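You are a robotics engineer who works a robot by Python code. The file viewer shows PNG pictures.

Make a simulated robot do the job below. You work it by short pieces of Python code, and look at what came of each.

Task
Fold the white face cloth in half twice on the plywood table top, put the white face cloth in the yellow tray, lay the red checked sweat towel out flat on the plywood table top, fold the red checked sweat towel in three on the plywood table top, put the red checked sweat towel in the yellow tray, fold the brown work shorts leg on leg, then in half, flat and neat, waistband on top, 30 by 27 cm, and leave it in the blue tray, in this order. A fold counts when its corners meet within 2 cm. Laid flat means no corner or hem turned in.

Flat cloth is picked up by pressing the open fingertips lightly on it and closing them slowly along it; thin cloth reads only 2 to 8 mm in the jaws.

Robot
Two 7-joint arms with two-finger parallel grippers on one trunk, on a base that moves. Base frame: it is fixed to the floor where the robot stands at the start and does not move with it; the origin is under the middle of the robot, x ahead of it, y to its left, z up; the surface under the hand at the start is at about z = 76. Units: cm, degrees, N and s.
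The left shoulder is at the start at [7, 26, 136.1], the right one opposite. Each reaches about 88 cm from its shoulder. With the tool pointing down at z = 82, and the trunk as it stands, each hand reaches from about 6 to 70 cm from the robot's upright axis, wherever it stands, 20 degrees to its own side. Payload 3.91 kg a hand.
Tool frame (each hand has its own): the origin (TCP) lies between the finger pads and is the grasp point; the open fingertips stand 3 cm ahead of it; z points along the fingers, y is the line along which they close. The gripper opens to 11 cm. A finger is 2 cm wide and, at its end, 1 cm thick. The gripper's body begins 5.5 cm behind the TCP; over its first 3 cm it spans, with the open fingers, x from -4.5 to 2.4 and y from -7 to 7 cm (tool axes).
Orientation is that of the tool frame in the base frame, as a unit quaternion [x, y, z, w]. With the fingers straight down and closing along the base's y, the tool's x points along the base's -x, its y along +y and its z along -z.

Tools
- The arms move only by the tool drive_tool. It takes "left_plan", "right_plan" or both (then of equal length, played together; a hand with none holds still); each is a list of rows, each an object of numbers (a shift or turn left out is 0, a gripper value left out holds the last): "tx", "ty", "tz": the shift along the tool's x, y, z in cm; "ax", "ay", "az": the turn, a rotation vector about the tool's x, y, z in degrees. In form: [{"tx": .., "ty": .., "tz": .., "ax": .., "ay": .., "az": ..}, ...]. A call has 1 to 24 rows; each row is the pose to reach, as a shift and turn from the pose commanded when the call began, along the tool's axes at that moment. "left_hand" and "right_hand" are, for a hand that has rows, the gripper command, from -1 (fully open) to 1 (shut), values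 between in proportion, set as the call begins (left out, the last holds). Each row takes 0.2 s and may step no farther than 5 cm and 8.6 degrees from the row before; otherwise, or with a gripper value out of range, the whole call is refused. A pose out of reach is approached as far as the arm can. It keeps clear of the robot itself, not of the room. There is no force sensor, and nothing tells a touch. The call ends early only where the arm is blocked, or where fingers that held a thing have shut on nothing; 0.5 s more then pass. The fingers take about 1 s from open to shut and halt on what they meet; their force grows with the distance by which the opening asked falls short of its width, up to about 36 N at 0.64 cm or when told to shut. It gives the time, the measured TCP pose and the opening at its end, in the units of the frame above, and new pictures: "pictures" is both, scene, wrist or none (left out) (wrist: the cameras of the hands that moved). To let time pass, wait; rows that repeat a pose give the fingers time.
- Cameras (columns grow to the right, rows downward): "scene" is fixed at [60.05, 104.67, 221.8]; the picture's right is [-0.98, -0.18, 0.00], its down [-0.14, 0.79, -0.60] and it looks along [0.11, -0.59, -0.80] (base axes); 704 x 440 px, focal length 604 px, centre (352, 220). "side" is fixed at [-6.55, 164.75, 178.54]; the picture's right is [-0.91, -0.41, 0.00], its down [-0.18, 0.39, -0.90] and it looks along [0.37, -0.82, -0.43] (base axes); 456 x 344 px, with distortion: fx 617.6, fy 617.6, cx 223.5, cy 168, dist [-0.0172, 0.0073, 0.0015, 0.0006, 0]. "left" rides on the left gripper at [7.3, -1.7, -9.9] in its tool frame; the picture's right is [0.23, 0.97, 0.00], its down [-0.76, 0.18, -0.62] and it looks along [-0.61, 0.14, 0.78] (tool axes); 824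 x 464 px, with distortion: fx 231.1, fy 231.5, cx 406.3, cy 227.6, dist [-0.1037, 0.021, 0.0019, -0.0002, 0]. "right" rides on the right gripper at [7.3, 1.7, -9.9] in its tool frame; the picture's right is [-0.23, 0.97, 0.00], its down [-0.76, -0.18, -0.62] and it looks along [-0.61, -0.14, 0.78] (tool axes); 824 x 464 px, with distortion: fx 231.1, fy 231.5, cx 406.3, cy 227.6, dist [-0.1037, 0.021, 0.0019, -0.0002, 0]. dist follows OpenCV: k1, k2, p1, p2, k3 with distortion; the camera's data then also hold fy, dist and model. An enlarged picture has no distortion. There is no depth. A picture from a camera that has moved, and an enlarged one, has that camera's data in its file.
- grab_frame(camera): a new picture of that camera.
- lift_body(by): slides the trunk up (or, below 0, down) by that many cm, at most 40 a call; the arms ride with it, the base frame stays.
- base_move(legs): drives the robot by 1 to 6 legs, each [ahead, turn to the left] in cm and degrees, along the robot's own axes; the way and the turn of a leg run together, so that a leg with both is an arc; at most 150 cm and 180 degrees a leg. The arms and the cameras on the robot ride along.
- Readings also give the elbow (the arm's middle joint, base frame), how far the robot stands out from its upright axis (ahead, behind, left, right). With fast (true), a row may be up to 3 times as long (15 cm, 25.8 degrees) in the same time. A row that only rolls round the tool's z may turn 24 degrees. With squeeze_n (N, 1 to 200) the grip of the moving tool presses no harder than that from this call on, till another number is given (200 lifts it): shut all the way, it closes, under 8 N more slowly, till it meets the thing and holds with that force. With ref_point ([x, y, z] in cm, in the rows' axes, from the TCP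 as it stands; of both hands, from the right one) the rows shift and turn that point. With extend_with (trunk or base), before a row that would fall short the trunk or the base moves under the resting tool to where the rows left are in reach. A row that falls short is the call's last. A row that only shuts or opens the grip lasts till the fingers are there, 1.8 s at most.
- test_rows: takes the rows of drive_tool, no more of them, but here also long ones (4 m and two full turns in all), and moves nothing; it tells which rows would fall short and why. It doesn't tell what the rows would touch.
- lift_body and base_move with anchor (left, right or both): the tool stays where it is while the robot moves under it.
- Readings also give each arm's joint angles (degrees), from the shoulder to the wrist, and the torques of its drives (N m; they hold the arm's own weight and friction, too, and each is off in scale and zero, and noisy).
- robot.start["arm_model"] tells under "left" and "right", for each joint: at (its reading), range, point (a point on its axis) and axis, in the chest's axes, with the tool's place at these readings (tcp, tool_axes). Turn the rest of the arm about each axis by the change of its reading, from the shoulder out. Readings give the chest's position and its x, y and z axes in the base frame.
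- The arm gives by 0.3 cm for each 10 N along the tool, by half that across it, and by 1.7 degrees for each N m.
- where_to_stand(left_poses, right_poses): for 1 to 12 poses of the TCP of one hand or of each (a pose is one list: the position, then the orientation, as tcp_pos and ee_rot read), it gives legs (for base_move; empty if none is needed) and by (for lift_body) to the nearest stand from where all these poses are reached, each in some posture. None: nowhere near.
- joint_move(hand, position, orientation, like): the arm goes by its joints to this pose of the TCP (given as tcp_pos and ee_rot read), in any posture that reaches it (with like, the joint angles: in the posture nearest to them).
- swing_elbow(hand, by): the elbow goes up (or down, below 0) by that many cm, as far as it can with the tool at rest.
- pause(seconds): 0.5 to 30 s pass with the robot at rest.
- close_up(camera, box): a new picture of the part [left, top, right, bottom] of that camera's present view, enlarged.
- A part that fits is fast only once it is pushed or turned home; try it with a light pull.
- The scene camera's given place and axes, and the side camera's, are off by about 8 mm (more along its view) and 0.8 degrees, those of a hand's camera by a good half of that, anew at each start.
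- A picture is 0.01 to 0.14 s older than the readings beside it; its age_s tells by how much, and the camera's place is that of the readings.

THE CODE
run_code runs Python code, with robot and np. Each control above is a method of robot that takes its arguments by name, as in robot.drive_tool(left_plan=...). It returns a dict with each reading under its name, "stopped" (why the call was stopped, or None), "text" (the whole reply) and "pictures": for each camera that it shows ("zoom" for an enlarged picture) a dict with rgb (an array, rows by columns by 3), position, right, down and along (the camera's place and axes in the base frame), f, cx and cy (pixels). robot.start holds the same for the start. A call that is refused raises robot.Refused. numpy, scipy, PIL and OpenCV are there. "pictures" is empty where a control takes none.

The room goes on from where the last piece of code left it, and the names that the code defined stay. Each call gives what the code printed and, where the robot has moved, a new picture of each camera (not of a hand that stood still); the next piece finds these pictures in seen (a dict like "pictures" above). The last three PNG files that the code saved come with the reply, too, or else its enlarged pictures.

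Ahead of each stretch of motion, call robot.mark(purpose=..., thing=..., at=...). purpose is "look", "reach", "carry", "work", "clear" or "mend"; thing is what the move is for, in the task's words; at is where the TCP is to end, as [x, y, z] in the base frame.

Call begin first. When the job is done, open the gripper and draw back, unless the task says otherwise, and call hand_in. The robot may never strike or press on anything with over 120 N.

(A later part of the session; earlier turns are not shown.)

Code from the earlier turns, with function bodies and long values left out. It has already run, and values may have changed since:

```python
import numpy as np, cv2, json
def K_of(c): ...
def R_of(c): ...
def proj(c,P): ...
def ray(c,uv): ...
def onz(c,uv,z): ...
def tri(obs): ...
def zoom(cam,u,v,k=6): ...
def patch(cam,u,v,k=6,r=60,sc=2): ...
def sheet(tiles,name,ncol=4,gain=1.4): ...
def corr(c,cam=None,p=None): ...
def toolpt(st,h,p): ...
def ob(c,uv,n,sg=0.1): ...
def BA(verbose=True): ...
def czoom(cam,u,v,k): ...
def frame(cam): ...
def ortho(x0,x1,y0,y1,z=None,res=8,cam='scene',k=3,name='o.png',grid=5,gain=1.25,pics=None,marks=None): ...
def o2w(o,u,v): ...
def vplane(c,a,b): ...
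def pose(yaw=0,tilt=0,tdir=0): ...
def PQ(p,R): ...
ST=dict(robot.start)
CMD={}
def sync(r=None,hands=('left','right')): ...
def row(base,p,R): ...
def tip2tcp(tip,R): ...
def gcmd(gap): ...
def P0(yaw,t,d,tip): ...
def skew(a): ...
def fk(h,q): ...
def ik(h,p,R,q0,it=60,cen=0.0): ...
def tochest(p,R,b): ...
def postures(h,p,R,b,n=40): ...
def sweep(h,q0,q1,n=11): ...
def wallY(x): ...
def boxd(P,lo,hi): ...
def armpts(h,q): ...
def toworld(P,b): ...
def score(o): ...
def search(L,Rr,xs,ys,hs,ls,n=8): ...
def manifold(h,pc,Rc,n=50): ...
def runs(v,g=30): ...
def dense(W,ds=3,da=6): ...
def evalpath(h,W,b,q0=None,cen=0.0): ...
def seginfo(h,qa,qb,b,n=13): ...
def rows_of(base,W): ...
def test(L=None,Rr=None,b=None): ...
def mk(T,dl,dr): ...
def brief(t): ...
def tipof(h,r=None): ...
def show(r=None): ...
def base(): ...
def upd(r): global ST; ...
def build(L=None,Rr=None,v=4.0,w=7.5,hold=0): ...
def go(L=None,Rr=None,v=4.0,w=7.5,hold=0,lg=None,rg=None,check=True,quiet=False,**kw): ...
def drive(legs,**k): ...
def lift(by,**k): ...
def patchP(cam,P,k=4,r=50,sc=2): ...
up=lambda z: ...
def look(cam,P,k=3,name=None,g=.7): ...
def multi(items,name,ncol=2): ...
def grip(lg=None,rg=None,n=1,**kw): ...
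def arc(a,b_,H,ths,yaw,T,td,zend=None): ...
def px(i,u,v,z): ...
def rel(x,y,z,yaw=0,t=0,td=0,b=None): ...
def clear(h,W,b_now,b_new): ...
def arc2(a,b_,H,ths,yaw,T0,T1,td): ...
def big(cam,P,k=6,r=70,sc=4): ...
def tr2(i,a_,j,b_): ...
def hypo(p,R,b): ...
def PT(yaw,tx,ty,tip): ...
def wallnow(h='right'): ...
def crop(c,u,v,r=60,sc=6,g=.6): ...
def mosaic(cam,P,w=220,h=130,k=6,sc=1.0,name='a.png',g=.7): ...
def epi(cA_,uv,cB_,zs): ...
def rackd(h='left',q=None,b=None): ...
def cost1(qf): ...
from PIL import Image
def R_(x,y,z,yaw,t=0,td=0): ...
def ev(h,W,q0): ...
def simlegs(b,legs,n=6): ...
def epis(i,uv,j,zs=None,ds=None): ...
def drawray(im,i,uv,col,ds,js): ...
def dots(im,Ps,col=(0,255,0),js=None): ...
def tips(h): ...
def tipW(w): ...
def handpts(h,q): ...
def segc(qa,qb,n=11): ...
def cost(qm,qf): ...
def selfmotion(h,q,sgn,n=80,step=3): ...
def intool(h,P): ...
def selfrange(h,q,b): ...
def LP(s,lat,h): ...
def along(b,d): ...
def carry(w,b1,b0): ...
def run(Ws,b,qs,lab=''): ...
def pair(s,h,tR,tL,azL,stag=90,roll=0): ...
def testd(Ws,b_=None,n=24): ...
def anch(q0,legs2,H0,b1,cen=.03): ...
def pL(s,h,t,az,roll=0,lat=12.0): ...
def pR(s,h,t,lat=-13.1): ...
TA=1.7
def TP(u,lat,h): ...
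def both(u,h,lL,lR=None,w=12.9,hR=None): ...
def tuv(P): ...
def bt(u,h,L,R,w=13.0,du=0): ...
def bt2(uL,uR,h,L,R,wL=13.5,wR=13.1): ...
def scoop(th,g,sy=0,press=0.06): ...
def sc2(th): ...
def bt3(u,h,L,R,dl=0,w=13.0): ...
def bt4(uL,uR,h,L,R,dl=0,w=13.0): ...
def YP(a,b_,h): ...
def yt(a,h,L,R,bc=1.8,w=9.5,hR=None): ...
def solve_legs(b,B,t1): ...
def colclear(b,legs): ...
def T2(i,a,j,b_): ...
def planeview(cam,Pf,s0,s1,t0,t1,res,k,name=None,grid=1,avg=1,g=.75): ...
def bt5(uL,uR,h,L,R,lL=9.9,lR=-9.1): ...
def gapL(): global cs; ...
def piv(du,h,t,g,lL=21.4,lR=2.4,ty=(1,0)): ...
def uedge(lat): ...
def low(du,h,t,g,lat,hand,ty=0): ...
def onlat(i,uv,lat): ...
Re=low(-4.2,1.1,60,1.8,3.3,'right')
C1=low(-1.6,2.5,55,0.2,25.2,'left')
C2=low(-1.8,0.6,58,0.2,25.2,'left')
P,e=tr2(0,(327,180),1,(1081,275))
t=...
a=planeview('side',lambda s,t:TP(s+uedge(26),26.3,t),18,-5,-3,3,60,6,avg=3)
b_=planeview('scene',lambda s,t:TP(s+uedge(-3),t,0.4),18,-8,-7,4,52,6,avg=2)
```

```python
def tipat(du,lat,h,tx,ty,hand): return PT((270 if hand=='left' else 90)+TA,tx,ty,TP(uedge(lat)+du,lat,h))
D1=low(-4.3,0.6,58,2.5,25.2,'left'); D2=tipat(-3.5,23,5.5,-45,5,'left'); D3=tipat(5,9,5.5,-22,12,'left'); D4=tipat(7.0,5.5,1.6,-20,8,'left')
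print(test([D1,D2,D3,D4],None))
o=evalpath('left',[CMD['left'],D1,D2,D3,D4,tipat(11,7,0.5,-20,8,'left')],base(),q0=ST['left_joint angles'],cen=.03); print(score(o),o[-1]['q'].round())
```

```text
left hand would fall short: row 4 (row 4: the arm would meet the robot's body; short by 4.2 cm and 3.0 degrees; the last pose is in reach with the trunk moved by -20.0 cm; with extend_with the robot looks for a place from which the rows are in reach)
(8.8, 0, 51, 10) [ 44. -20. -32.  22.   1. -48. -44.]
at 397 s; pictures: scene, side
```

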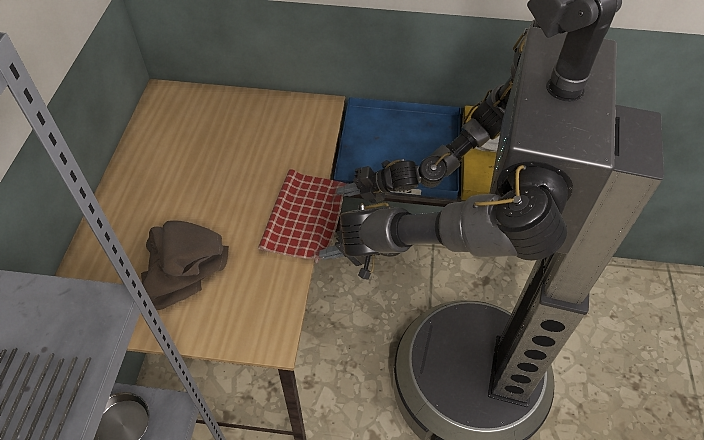

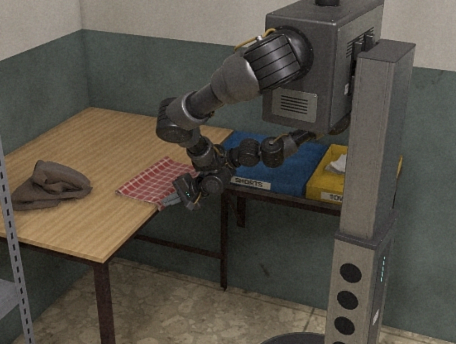

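```python
D3=tipat(3,21,4.5,-35,8,'left'); D4=tipat(5.0,20.5,1.6,-32,6,'left'); D5=tipat(5.0,20.5,0.6,-32,6,'left'); D6=tipat(6.6,21.5,0.6,-32,6,'left')
print(test([D1,D2,D3,D4,D5,D6],None))
o=evalpath('left',[CMD['left'],D1,D2,D3,D4,D5,D6],base(),q0=ST['left_joint angles'],cen=.03); print(score(o),o[-1]['q'].round())
E1=low(-6.5,1.2,58,2.2,3.3,'right'); E2=tipat(-4,3,5.5,-45,0,'right'); E3=tipat(3,2.5,4,-32,0,'right'); E4=tipat(4.5,2.5,0.6,-32,0,'right'); E5=tipat(8.6,3.5,0.6,-32,0,'right')
print(test(None,[E1,E2,E3,E4,E5]))
```

```text
every row is in reach
(0.0, 13, 64, 15) [  56.    4. -102.   59.  -30.  -42.   44.]
every row is in reach
at 397 s; pictures: scene, side
```

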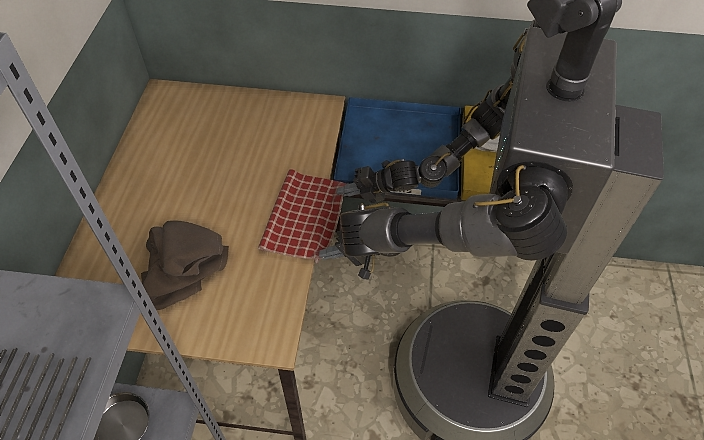

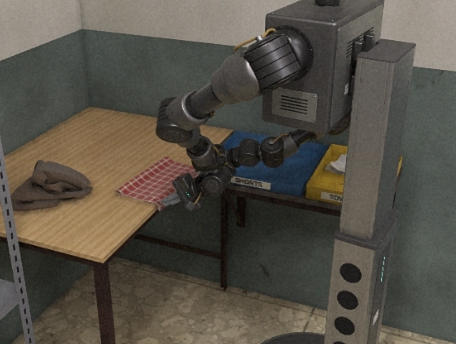

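```python
D1=low(-4.3,0.7,58,2.0,25.2,'left')
D3=tipat(5,21,4.5,-38,5,'left'); D4=tipat(7.5,20.5,2.0,-36,3,'left'); D5=tipat(7.5,20.5,1.1,-36,3,'left'); D6=tipat(9.0,21.5,1.1,-36,3,'left')
print(test([D1,D2,D3,D4,D5,D6],None))
r=grip(lg=2.0)
r=go([D1,D2,D3,D4,D5],None,v=[1.5,2.5,3,2,0.5],w=5)
cs=multi([('left',TP(2,21,0),3),('side',TP(-2,24,0),8)],'a.png')
```

```text
every row is in reach
l tip [82.27 15.54 80.69] err [ 0.06 -0.01  0.01] [ 0.1 -0.1  0. ] gap 1.99 q [  57   -6 -135   71  -39  -77   87] el [68.2, 31.0, 117.0]
r tip [81.27 -6.4  81.87] err [ 0.06 -0.02 -0.02] [ 0.2 -0.2  0.1] gap 0.21 q [  9  21 -58  84  33 -28 -59] el [39.5, -23.8, 103.6]
t 397.9 base (29.1, 14.8, -5.9, 3.0) stopped None
l tip [91.66 11.05 81.44] err [-0.02 -0.07  0.34] [-0.2 -0.2  0. ] gap 1.91 q [  64   -5 -124   54  -33  -37   67] el [70.9, 30.8, 121.5]
r tip [81.15 -6.39 81.94] err [-0.06  0.    0.05] [ 0.1 -0.3  0.1] gap 0.21 q [  9  21 -58  84  33 -28 -59] el [39.5, -23.7, 103.8]
t 400.5 base (28.9, 14.8, -5.9, 3.2) stopped None
at 401 s; pictures: scene, left, side, a.png
```

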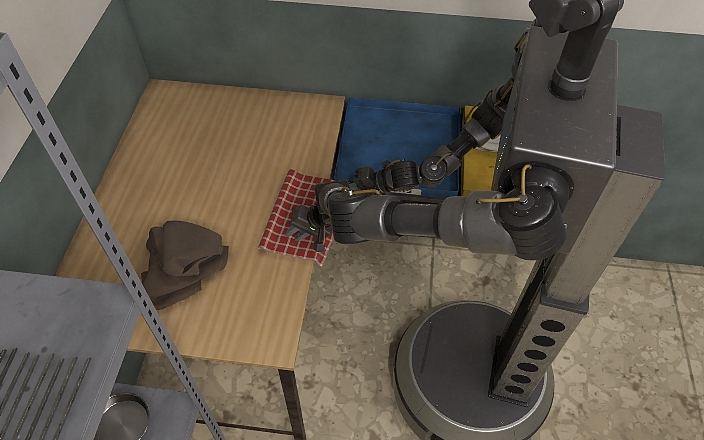

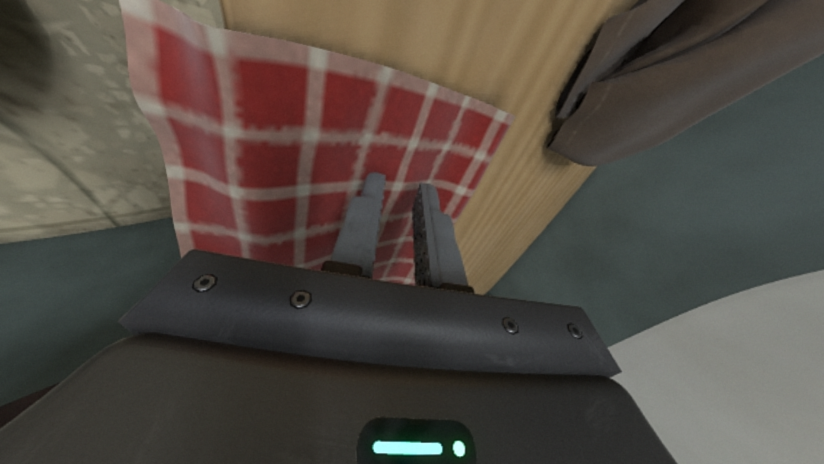

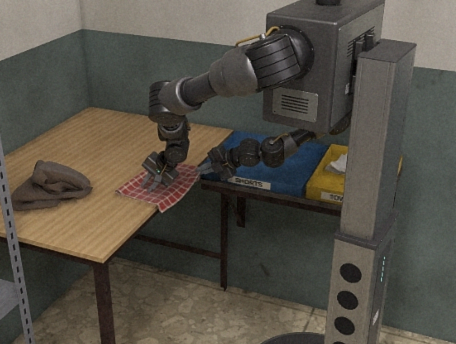

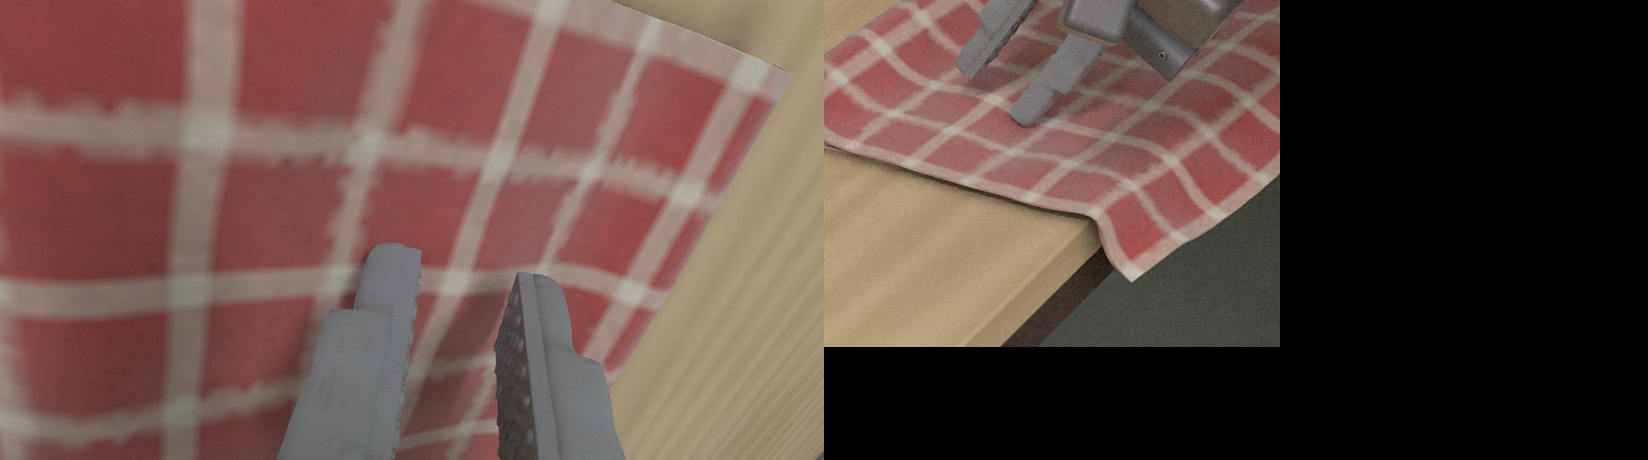

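```python
D5=tipat(7.5,20.5,1.27,-36,3,'left')
E1=low(-6.6,1.3,58,2.0,3.3,'right'); E2=tipat(-5,3,5.5,-48,0,'right'); E3=tipat(3.5,2.7,4.5,-38,0,'right'); E4=tipat(6.0,2.5,2.0,-36,0,'right'); E5=tipat(6.0,2.5,1.22,-36,0,'right')
r=grip(rg=2.0)
r=go([D5]*5,[E1,E2,E3,E4,E5],v=[1.5,2.5,3,2,0.5],w=5)
cs=multi([('right',TP(2,1,0),2),('scene',TP(0,10,0),6)],'a.png')
```

```text
l tip [91.66 11.04 81.45] err [-0.02 -0.08  0.35] [-0.1 -0.2  0.1] gap 1.91 q [  64   -5 -124   54  -33  -37   67] el [71.0, 30.8, 121.5]
r tip [81.18 -6.39 81.84] err [-0.02  0.   -0.03] [0.1 0.3 0. ] gap 1.99 q [  9  21 -58  84  33 -28 -59] el [39.6, -23.7, 103.7]
t 402.3 base (28.9, 14.8, -5.9, 3.1) stopped None
l tip [91.65 11.08 81.48] err [-0.03 -0.04  0.21] [-0.2 -0.2  0. ] gap 1.95 q [  64   -5 -124   54  -33  -37   67] el [71.0, 30.9, 121.5]
r tip [91.01 -6.9  81.45] err [ 0.   -0.    0.22] [ 0.3 -0.4  0. ] gap 1.97 q [ 25  12 -40  69  -7 -50 -50] el [50.5, -19.4, 106.3]
t 404.8 base (28.9, 14.8, -5.9, 3.1) stopped None
at 406 s; pictures: scene, right, side, a.png
```

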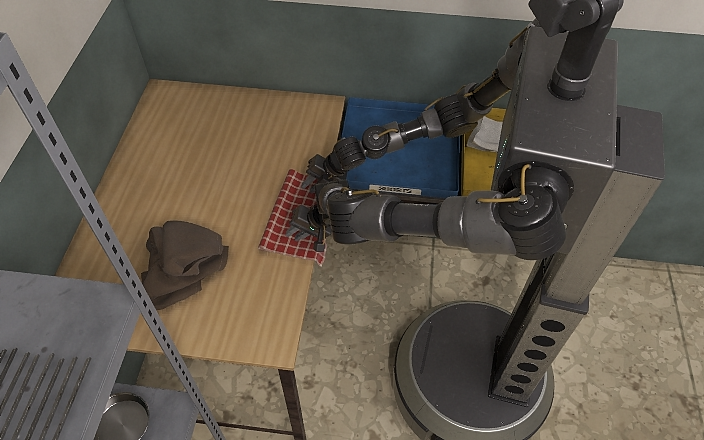

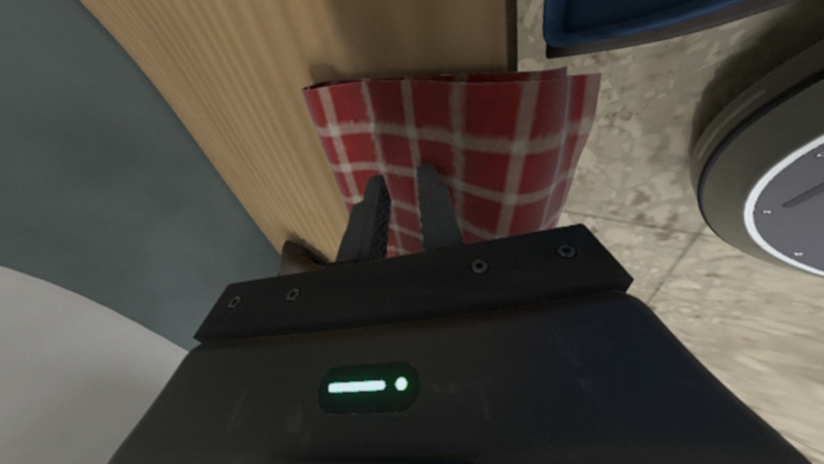

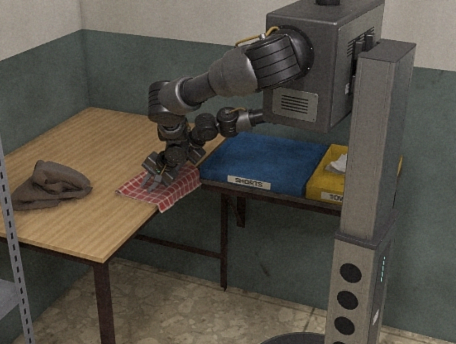

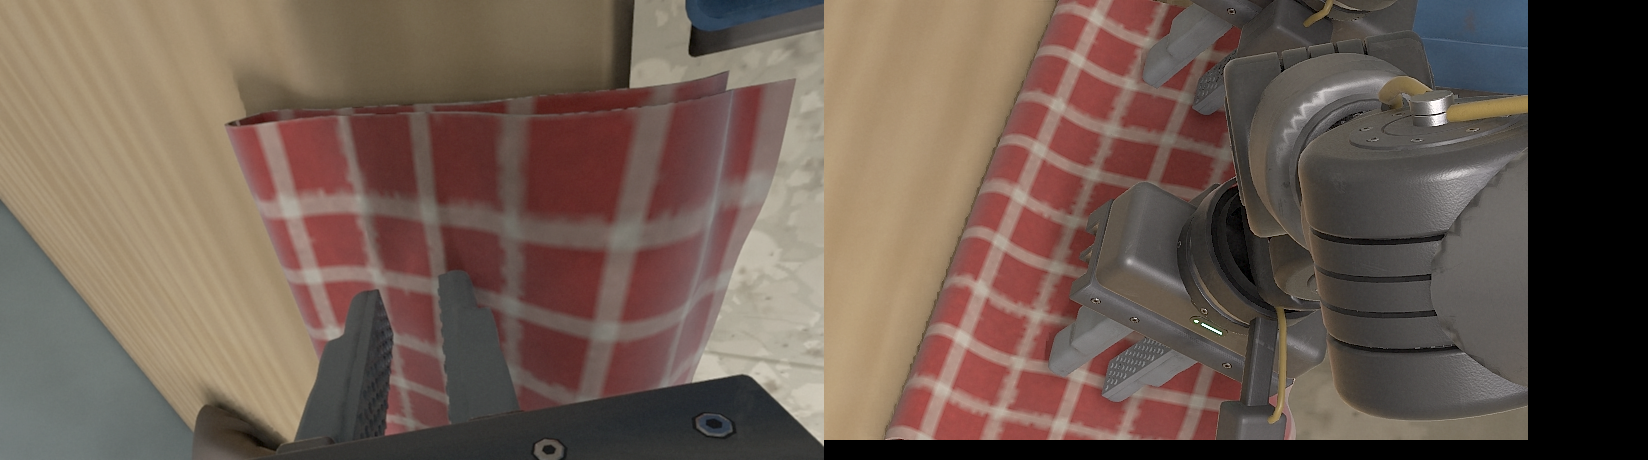

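```python
D6=tipat(9.3,21.7,1.27,-36,3,'left'); E6=tipat(9.85,3.7,1.22,-36,0,'right')
r=go([D6],[E6],v=0.7,w=5)
cs=multi([('left',TP(0,25,0),1.5),('right',TP(0,0,0),1.5),('side',TP(-5,26,0),14),('side',TP(2,16,0),6)],'a.png')
```

```text
l tip [93.34 12.28 81.49] err [-0.07 -0.08  0.22] [-0.3 -0.1 -0.1] gap 1.97 q [  65   -4 -124   52  -32  -34   65] el [71.2, 31.5, 121.6]
r tip [94.8  -5.6  81.45] err [-0.   -0.02  0.22] [ 0.3 -0.4  0. ] gap 1.97 q [ 31   7 -40  58  -7 -46 -50] el [54.31, -16.9, 108.0]
t 407.4 base (28.9, 14.8, -5.9, 3.1) stopped None
at 408 s; pictures: scene, right, left, side, a.png
```

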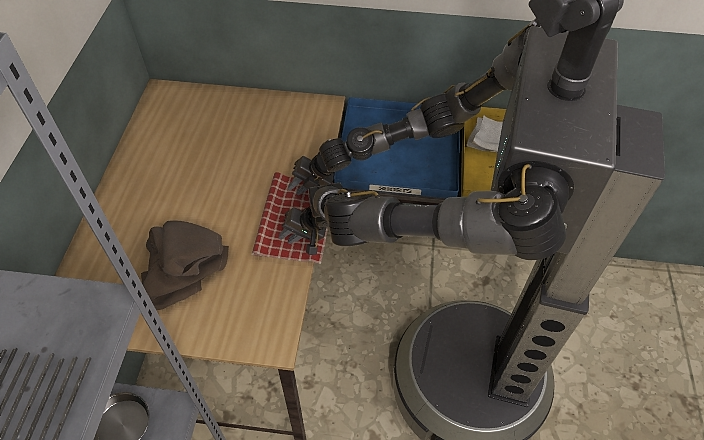

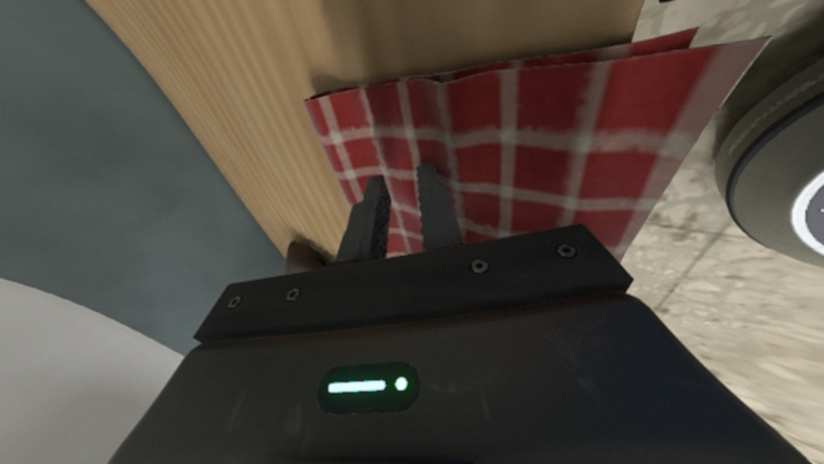

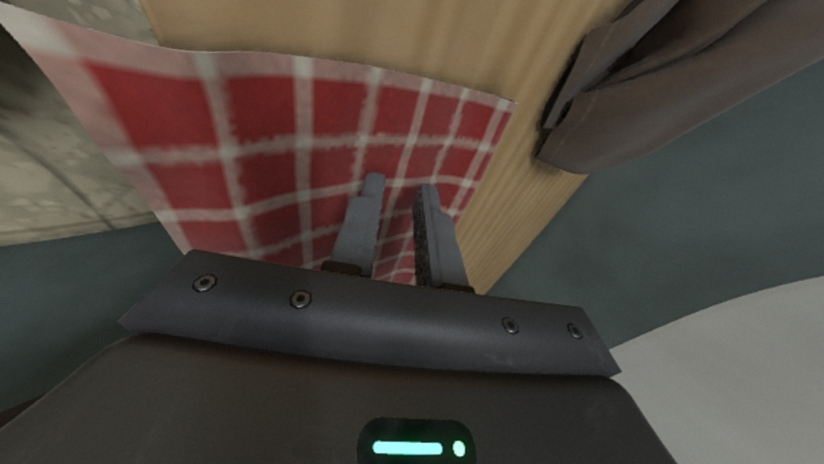

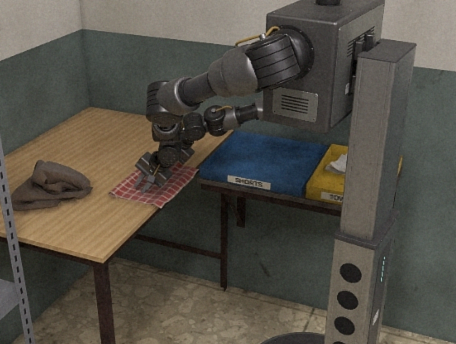

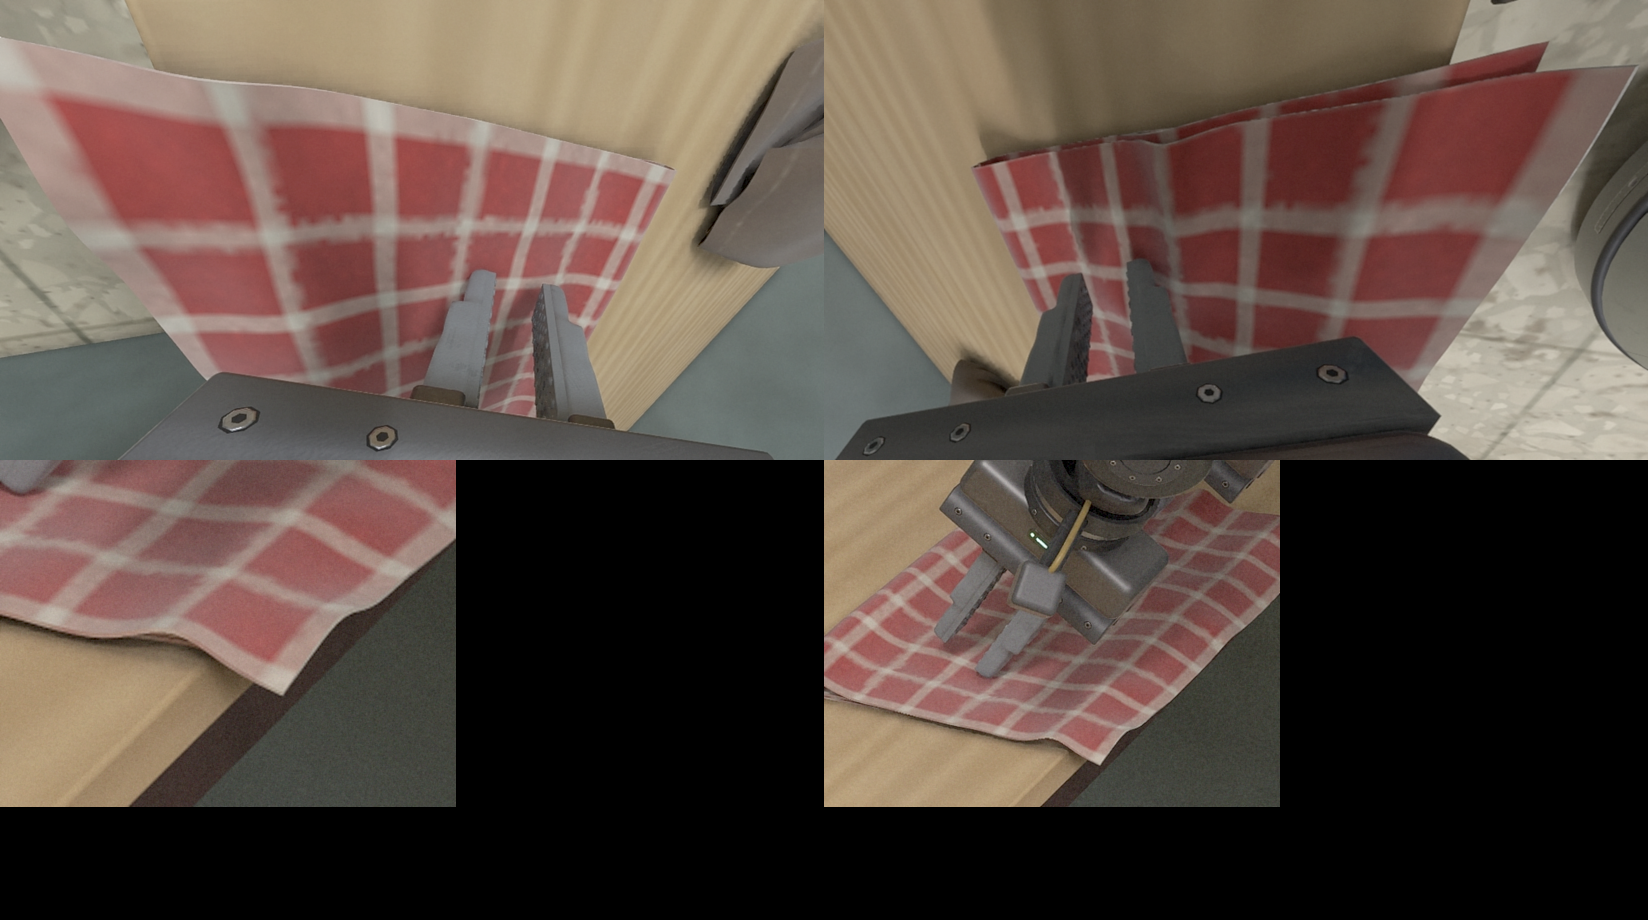

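```python
for nm,uv in(('crease R',(1548,43)),('top R',(1636,66))):
    for z in(79.0,79.5,80,80.5):
        t=tuv(px(1,*uv,z)); print(nm,np.round(t,2),round(t[0]-uedge(t[1]),2))
cs=multi([('scene',TP(-6,27,0),16),('side',TP(-6,27,0),16),('scene',TP(-6,-2,0),16),('side',TP(-6,-2,0),16),('left',TP(-6,27,0),3),('right',TP(-6,-2,0),3)],'a.png')
```

```text
crease R [-5.97 -1.92 -1.  ] -1.2
crease R [-5.89 -1.96 -0.5 ] -1.12
crease R [-5.8 -2.   0. ] -1.03
crease R [-5.72 -2.05  0.5 ] -0.95
top R [-7.24 -1.27 -1.  ] -2.46
top R [-7.11 -1.34 -0.5 ] -2.33
top R [-6.97 -1.41  0.  ] -2.19
top R [-6.83 -1.48  0.5 ] -2.05
at 408 s; pictures: a.png
```

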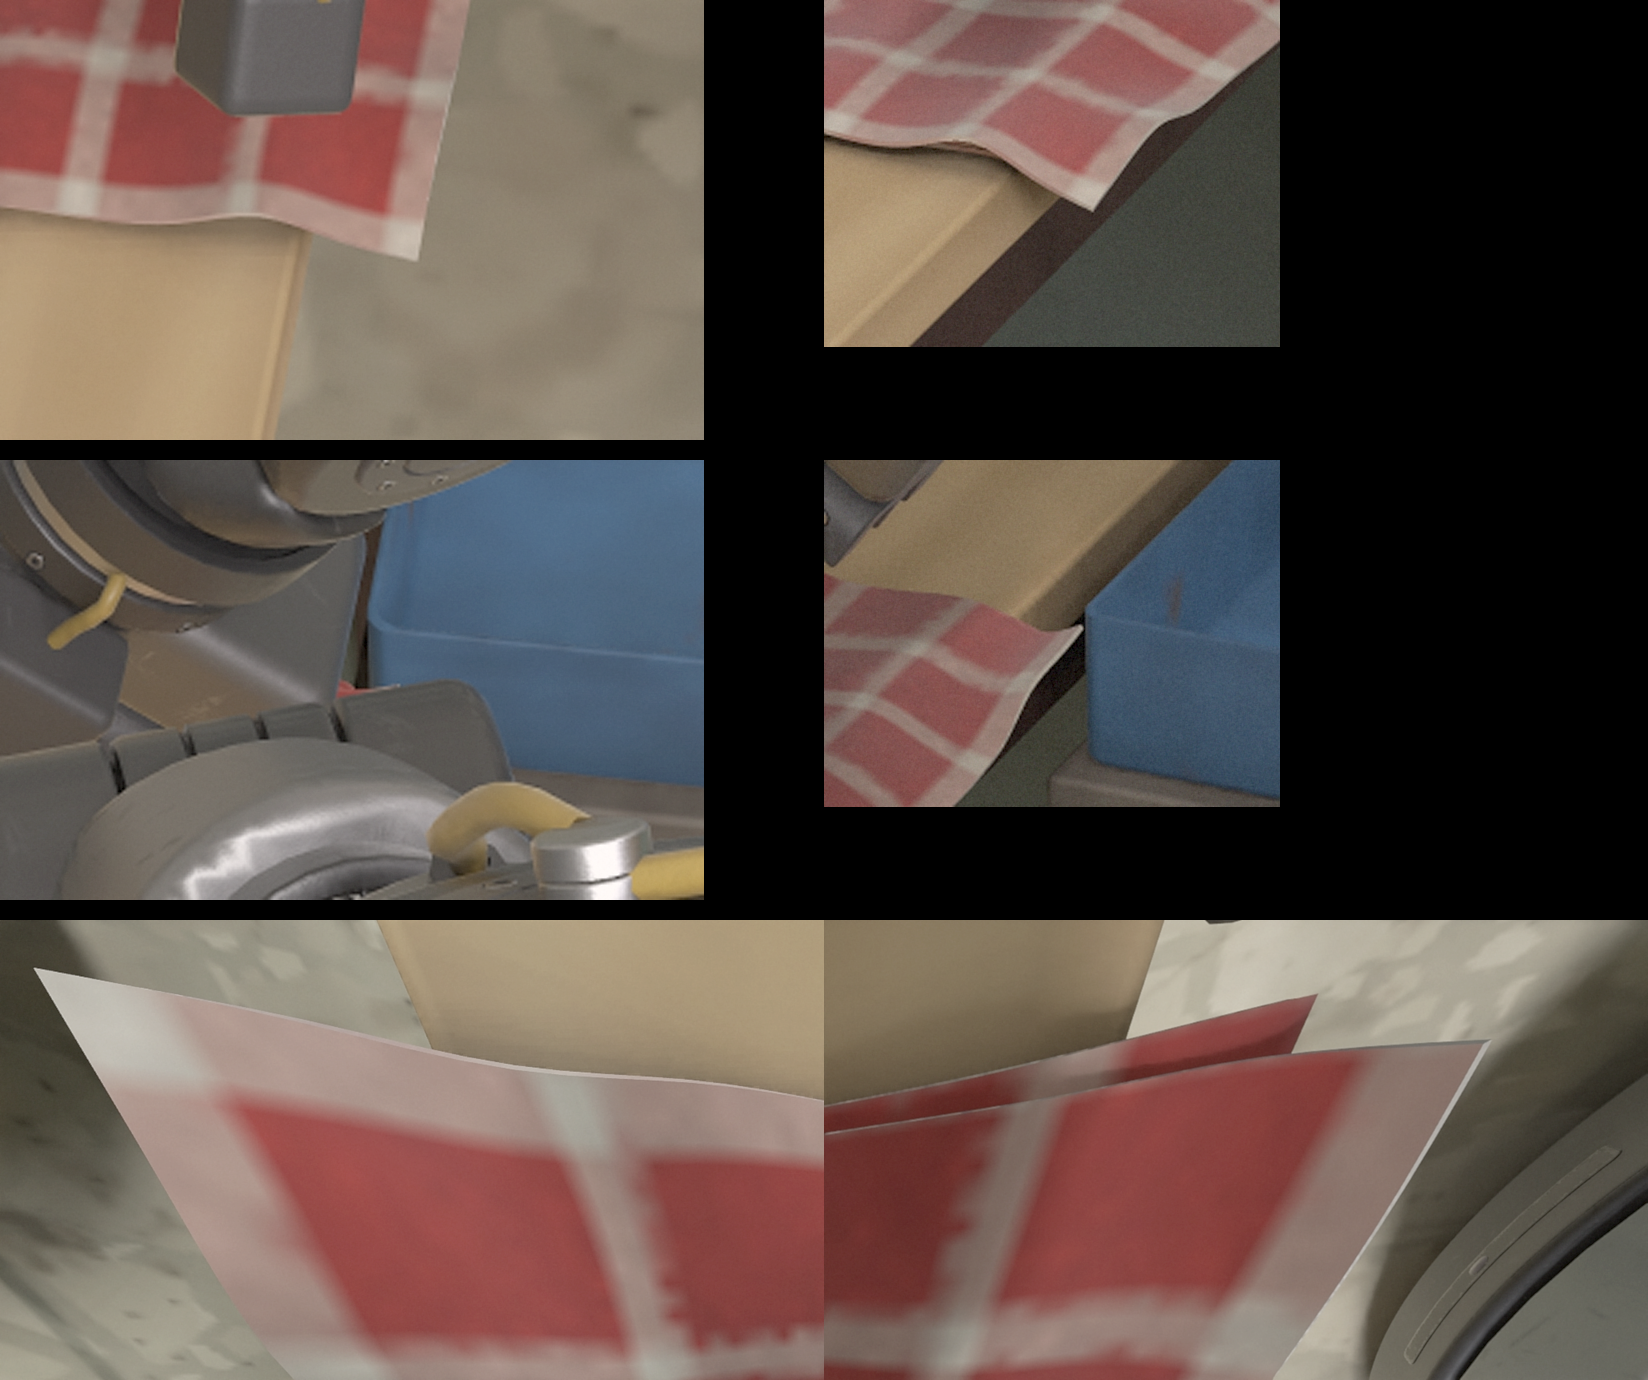

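```python
P,e=tr2(4,(34,968),1,(1094,211)); t=tuv(P); print('top L',np.round(t,2),round(t[0]-uedge(t[1]),2),e)
P,e=tr2(5,(1490,1040),3,(1083,626)); t=tuv(P); print('top R',np.round(t,2),round(t[0]-uedge(t[1]),2),e)
cs=multi([('left',TP(12,27,0.5),6),('side',TP(12,27,0.5),16),('right',TP(12,-2,0.5),6),('scene',TP(12,-2,0.5),16)],'a.png')
a=planeview('side',lambda s,t:TP(s+uedge(26),27.8,t),5,-4,-2,2,140,10,avg=4,g=.55); Image.fromarray(a).save('b.png')
```

```text
top L [-7.29 27.58 -0.28] -2.05 0.02
top R [-6.92 -1.54  0.55] -2.14 0.09
at 408 s; pictures: a.png, b.png
```

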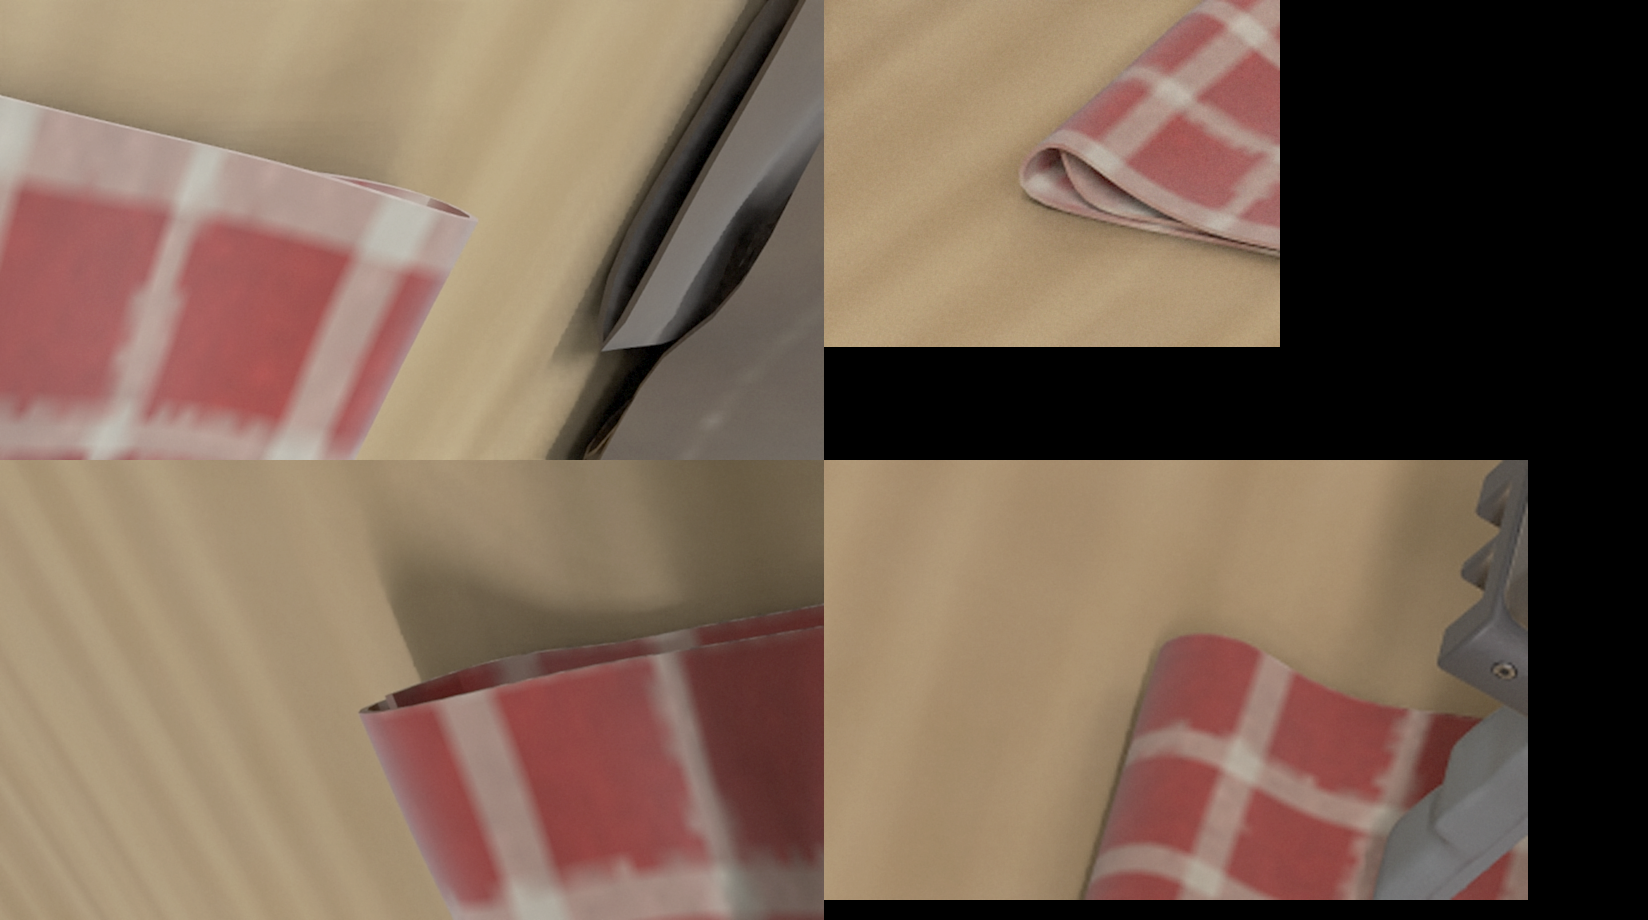

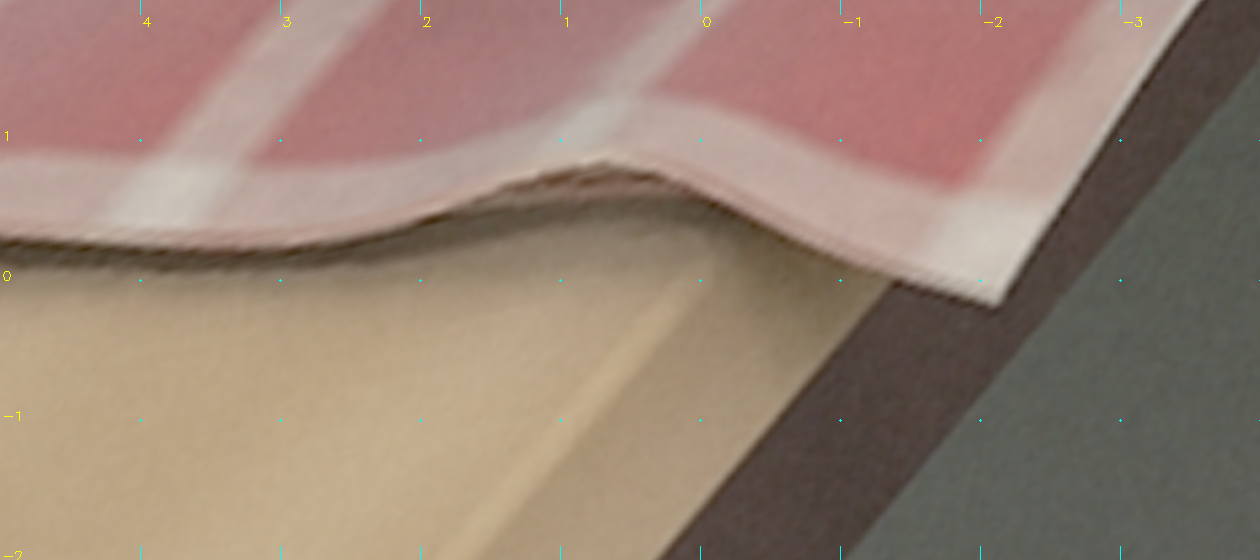

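```python
P,e=tr2(0,(476,219),1,(1019,183)); t=tuv(P); fL=t[0]-uedge(t[1]); print('far L',np.round(t,2),round(fL,2),e,'crease L ~',round(fL-19.4,2))
P,e=tr2(2,(360,712),3,(1162,645)); t=tuv(P); fR=t[0]-uedge(t[1]); print('far R',np.round(t,2),round(fR,2),e,'crease R ~',round(fR-19.4,2))
```

```text
far L [12.48 27.69  0.84] 17.72 0.32 crease L ~ -1.68
far R [12.22 -2.16  1.39] 16.99 0.05 crease R ~ -2.41
at 408 s; pictures: none, as the robot has not moved
```

```python
robot.mark(purpose='reach',thing='red checked sweat towel',at=[float(x) for x in low(-0.3,0,60,0.4,3.3,'right')[0]])
Ls=[tipat(8.75,21.7,1.27,-36,3,'left'),tipat(8.0,21.8,3.6,-38,3,'left'),tipat(-2.5,23,4.6,-52,1,'left'),low(-6.0,0,60,4.0,23,'left'),low(-3.8,-2.6,60,4.0,23,'left')]
Rs=[tipat(9.2,3.7,1.22,-36,0,'right'),tipat(8.4,3.7,3.6,-38,0,'right'),tipat(-2.5,3.4,4.6,-52,0,'right'),low(-6.0,0,60,4.0,3.3,'right'),low(-3.8,-2.6,60,4.0,3.3,'right')]
r=go(Ls[:2],Rs[:2],v=[0.3,1.5],w=5,quiet=True)
r=go(Ls[2:],Rs[2:],v=[3,2.5,1.8],w=5,lg=4.0,rg=4.0)
cs=multi([('left',TP(-6.5,25,-0.5),3.5),('right',TP(-6.5,1,-0.5),3.5),('side',TP(-6.5,26,-0.5),14),('scene',TP(-6.5,2,-0.5),12)],'a.png')
```

```text
l tip [81.3  13.26 79.16] err [ 0.04 -0.06  0.03] [ 0. -0.  0.] gap 3.99 q [  53   -9 -136   64  -33  -78   81] el [66.1, 29.2, 115.2]
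r tip [82.11 -6.38 79.13] err [-0.05 -0.01 -0.  ] [ 0.1  0.  -0.1] gap 3.99 q [ 11  19 -60  76  32 -24 -55] el [40.9, -22.5, 103.5]
t 411.6 base (29.0, 14.7, -5.9, 3.1) stopped None
at 412 s; pictures: scene, right, left, side, a.png
```

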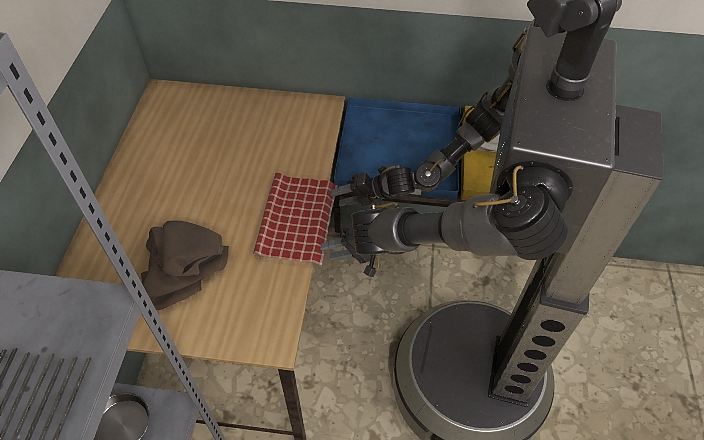

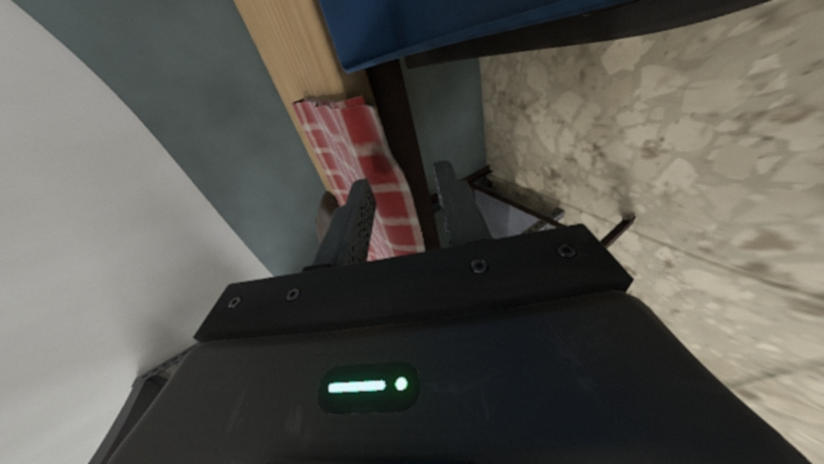

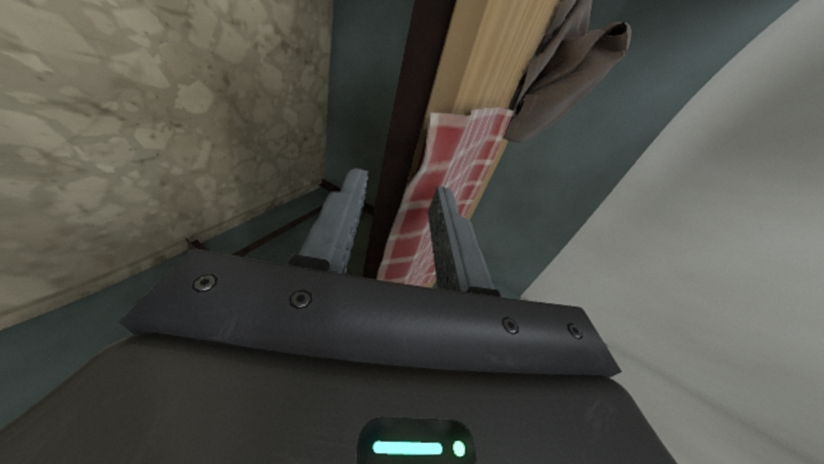

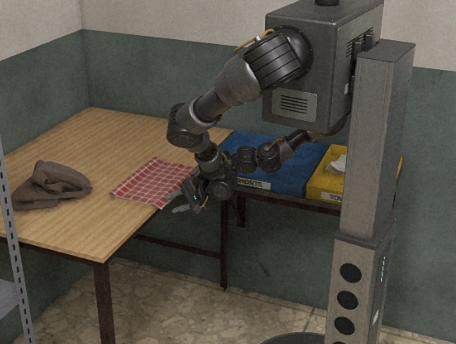

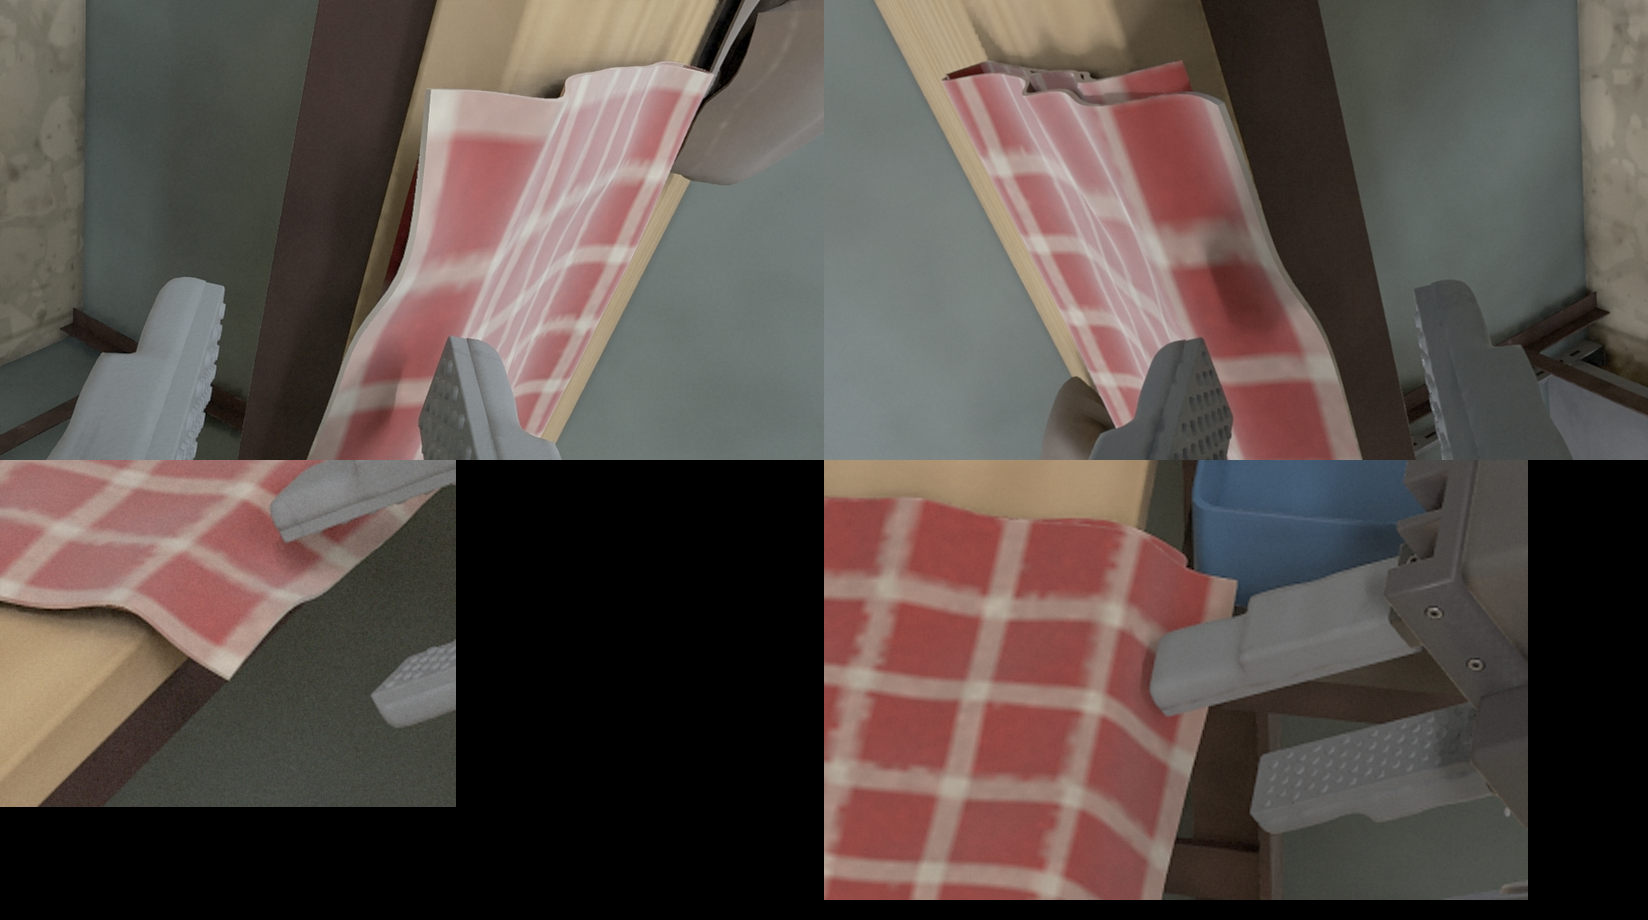

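```python
def T(i,a,j,b_,lab):
    P,e=tr2(i,a,j,b_); t=tuv(P); print(lab,'du %.2f lat %.2f h %.2f'%(t[0]-uedge(t[1]),t[1],t[2]),e)
T(0,(428,89),2,(230,680),'top L'); T(0,(392,283),2,(296,603),'hem L st1'); T(0,(328,405),2,(362,556),'hem L st2')
T(1,(1183,62),3,(1186,560),'crease R'); T(1,(1224,103),3,(1237,580),'top R'); T(1,(1336,372),3,(1192,768),'hem R st2')
for uv in[(388,280),(414,175)]:
    for z in(79.0,79.4,79.8):
        t=tuv(px(0,*uv,z)); print('crease L',uv,np.round(t,2),round(t[0]-uedge(t[1]),2))
```

```text
top L du -2.25 lat 27.78 h -0.53 0.04
hem L st1 du -2.38 lat 24.69 h -0.14 0.01
hem L st2 du -2.56 lat 21.74 h -0.56 0.14
crease R du -1.35 lat -2.07 h -0.58 0.03
top R du -2.75 lat -1.53 h -0.53 0.01
hem R st2 du -2.32 lat 3.98 h -1.40 0.06
crease L (388, 280) [-5.54 23.8  -1.  ] -0.36
crease L (388, 280) [-6.59 24.27 -0.6 ] -1.4
crease L (388, 280) [-7.65 24.74 -0.2 ] -2.45
crease L (414, 175) [-5.75 26.   -1.  ] -0.53
crease L (414, 175) [-6.79 26.31 -0.6 ] -1.57
crease L (414, 175) [-7.83 26.61 -0.2 ] -2.6
at 412 s; pictures: none, as the robot has not moved
```

```python
Ls=[low(-1.8,-2.5,60,4.5,23,'left'),low(-0.25,-2.3,60,4.5,23,'left'),low(-0.25,-1.2,60,4.5,23,'left'),low(-0.28,0.05,60,4.5,23,'left')]
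Rs=[low(-1.8,-2.9,60,4.5,3.3,'right'),low(-0.25,-2.85,60,4.5,3.3,'right'),low(-0.28,-1.4,60,4.5,3.3,'right'),low(-0.28,0.05,60,4.5,3.3,'right')]
r=go(Ls,Rs,v=[1.2,0.8,0.7,0.6],w=5,lg=4.5,rg=4.5)
cs=multi([('left',TP(-6.5,25,0.3),4),('right',TP(-6.5,1,0.3),4),('side',TP(-6.5,26,0),14),('scene',TP(-6.5,2,0),12)],'a.png')
```

```text
l tip [84.97 13.43 81.99] err [0.07 0.02 0.  ] [-0.   0.1 -0. ] gap 4.49 q [  58   -6 -134   67  -33  -76   79] el [68.4, 30.3, 117.5]
r tip [85.81 -6.27 82.02] err [ 0.02 -0.01  0.02] [ 0.2  0.1 -0. ] gap 4.49 q [ 15  19 -58  77  28 -28 -55] el [43.3, -22.7, 104.2]
t 413.9 base (29.1, 14.8, -5.9, 3.0) stopped None
at 414 s; pictures: scene, right, left, side, a.png
```

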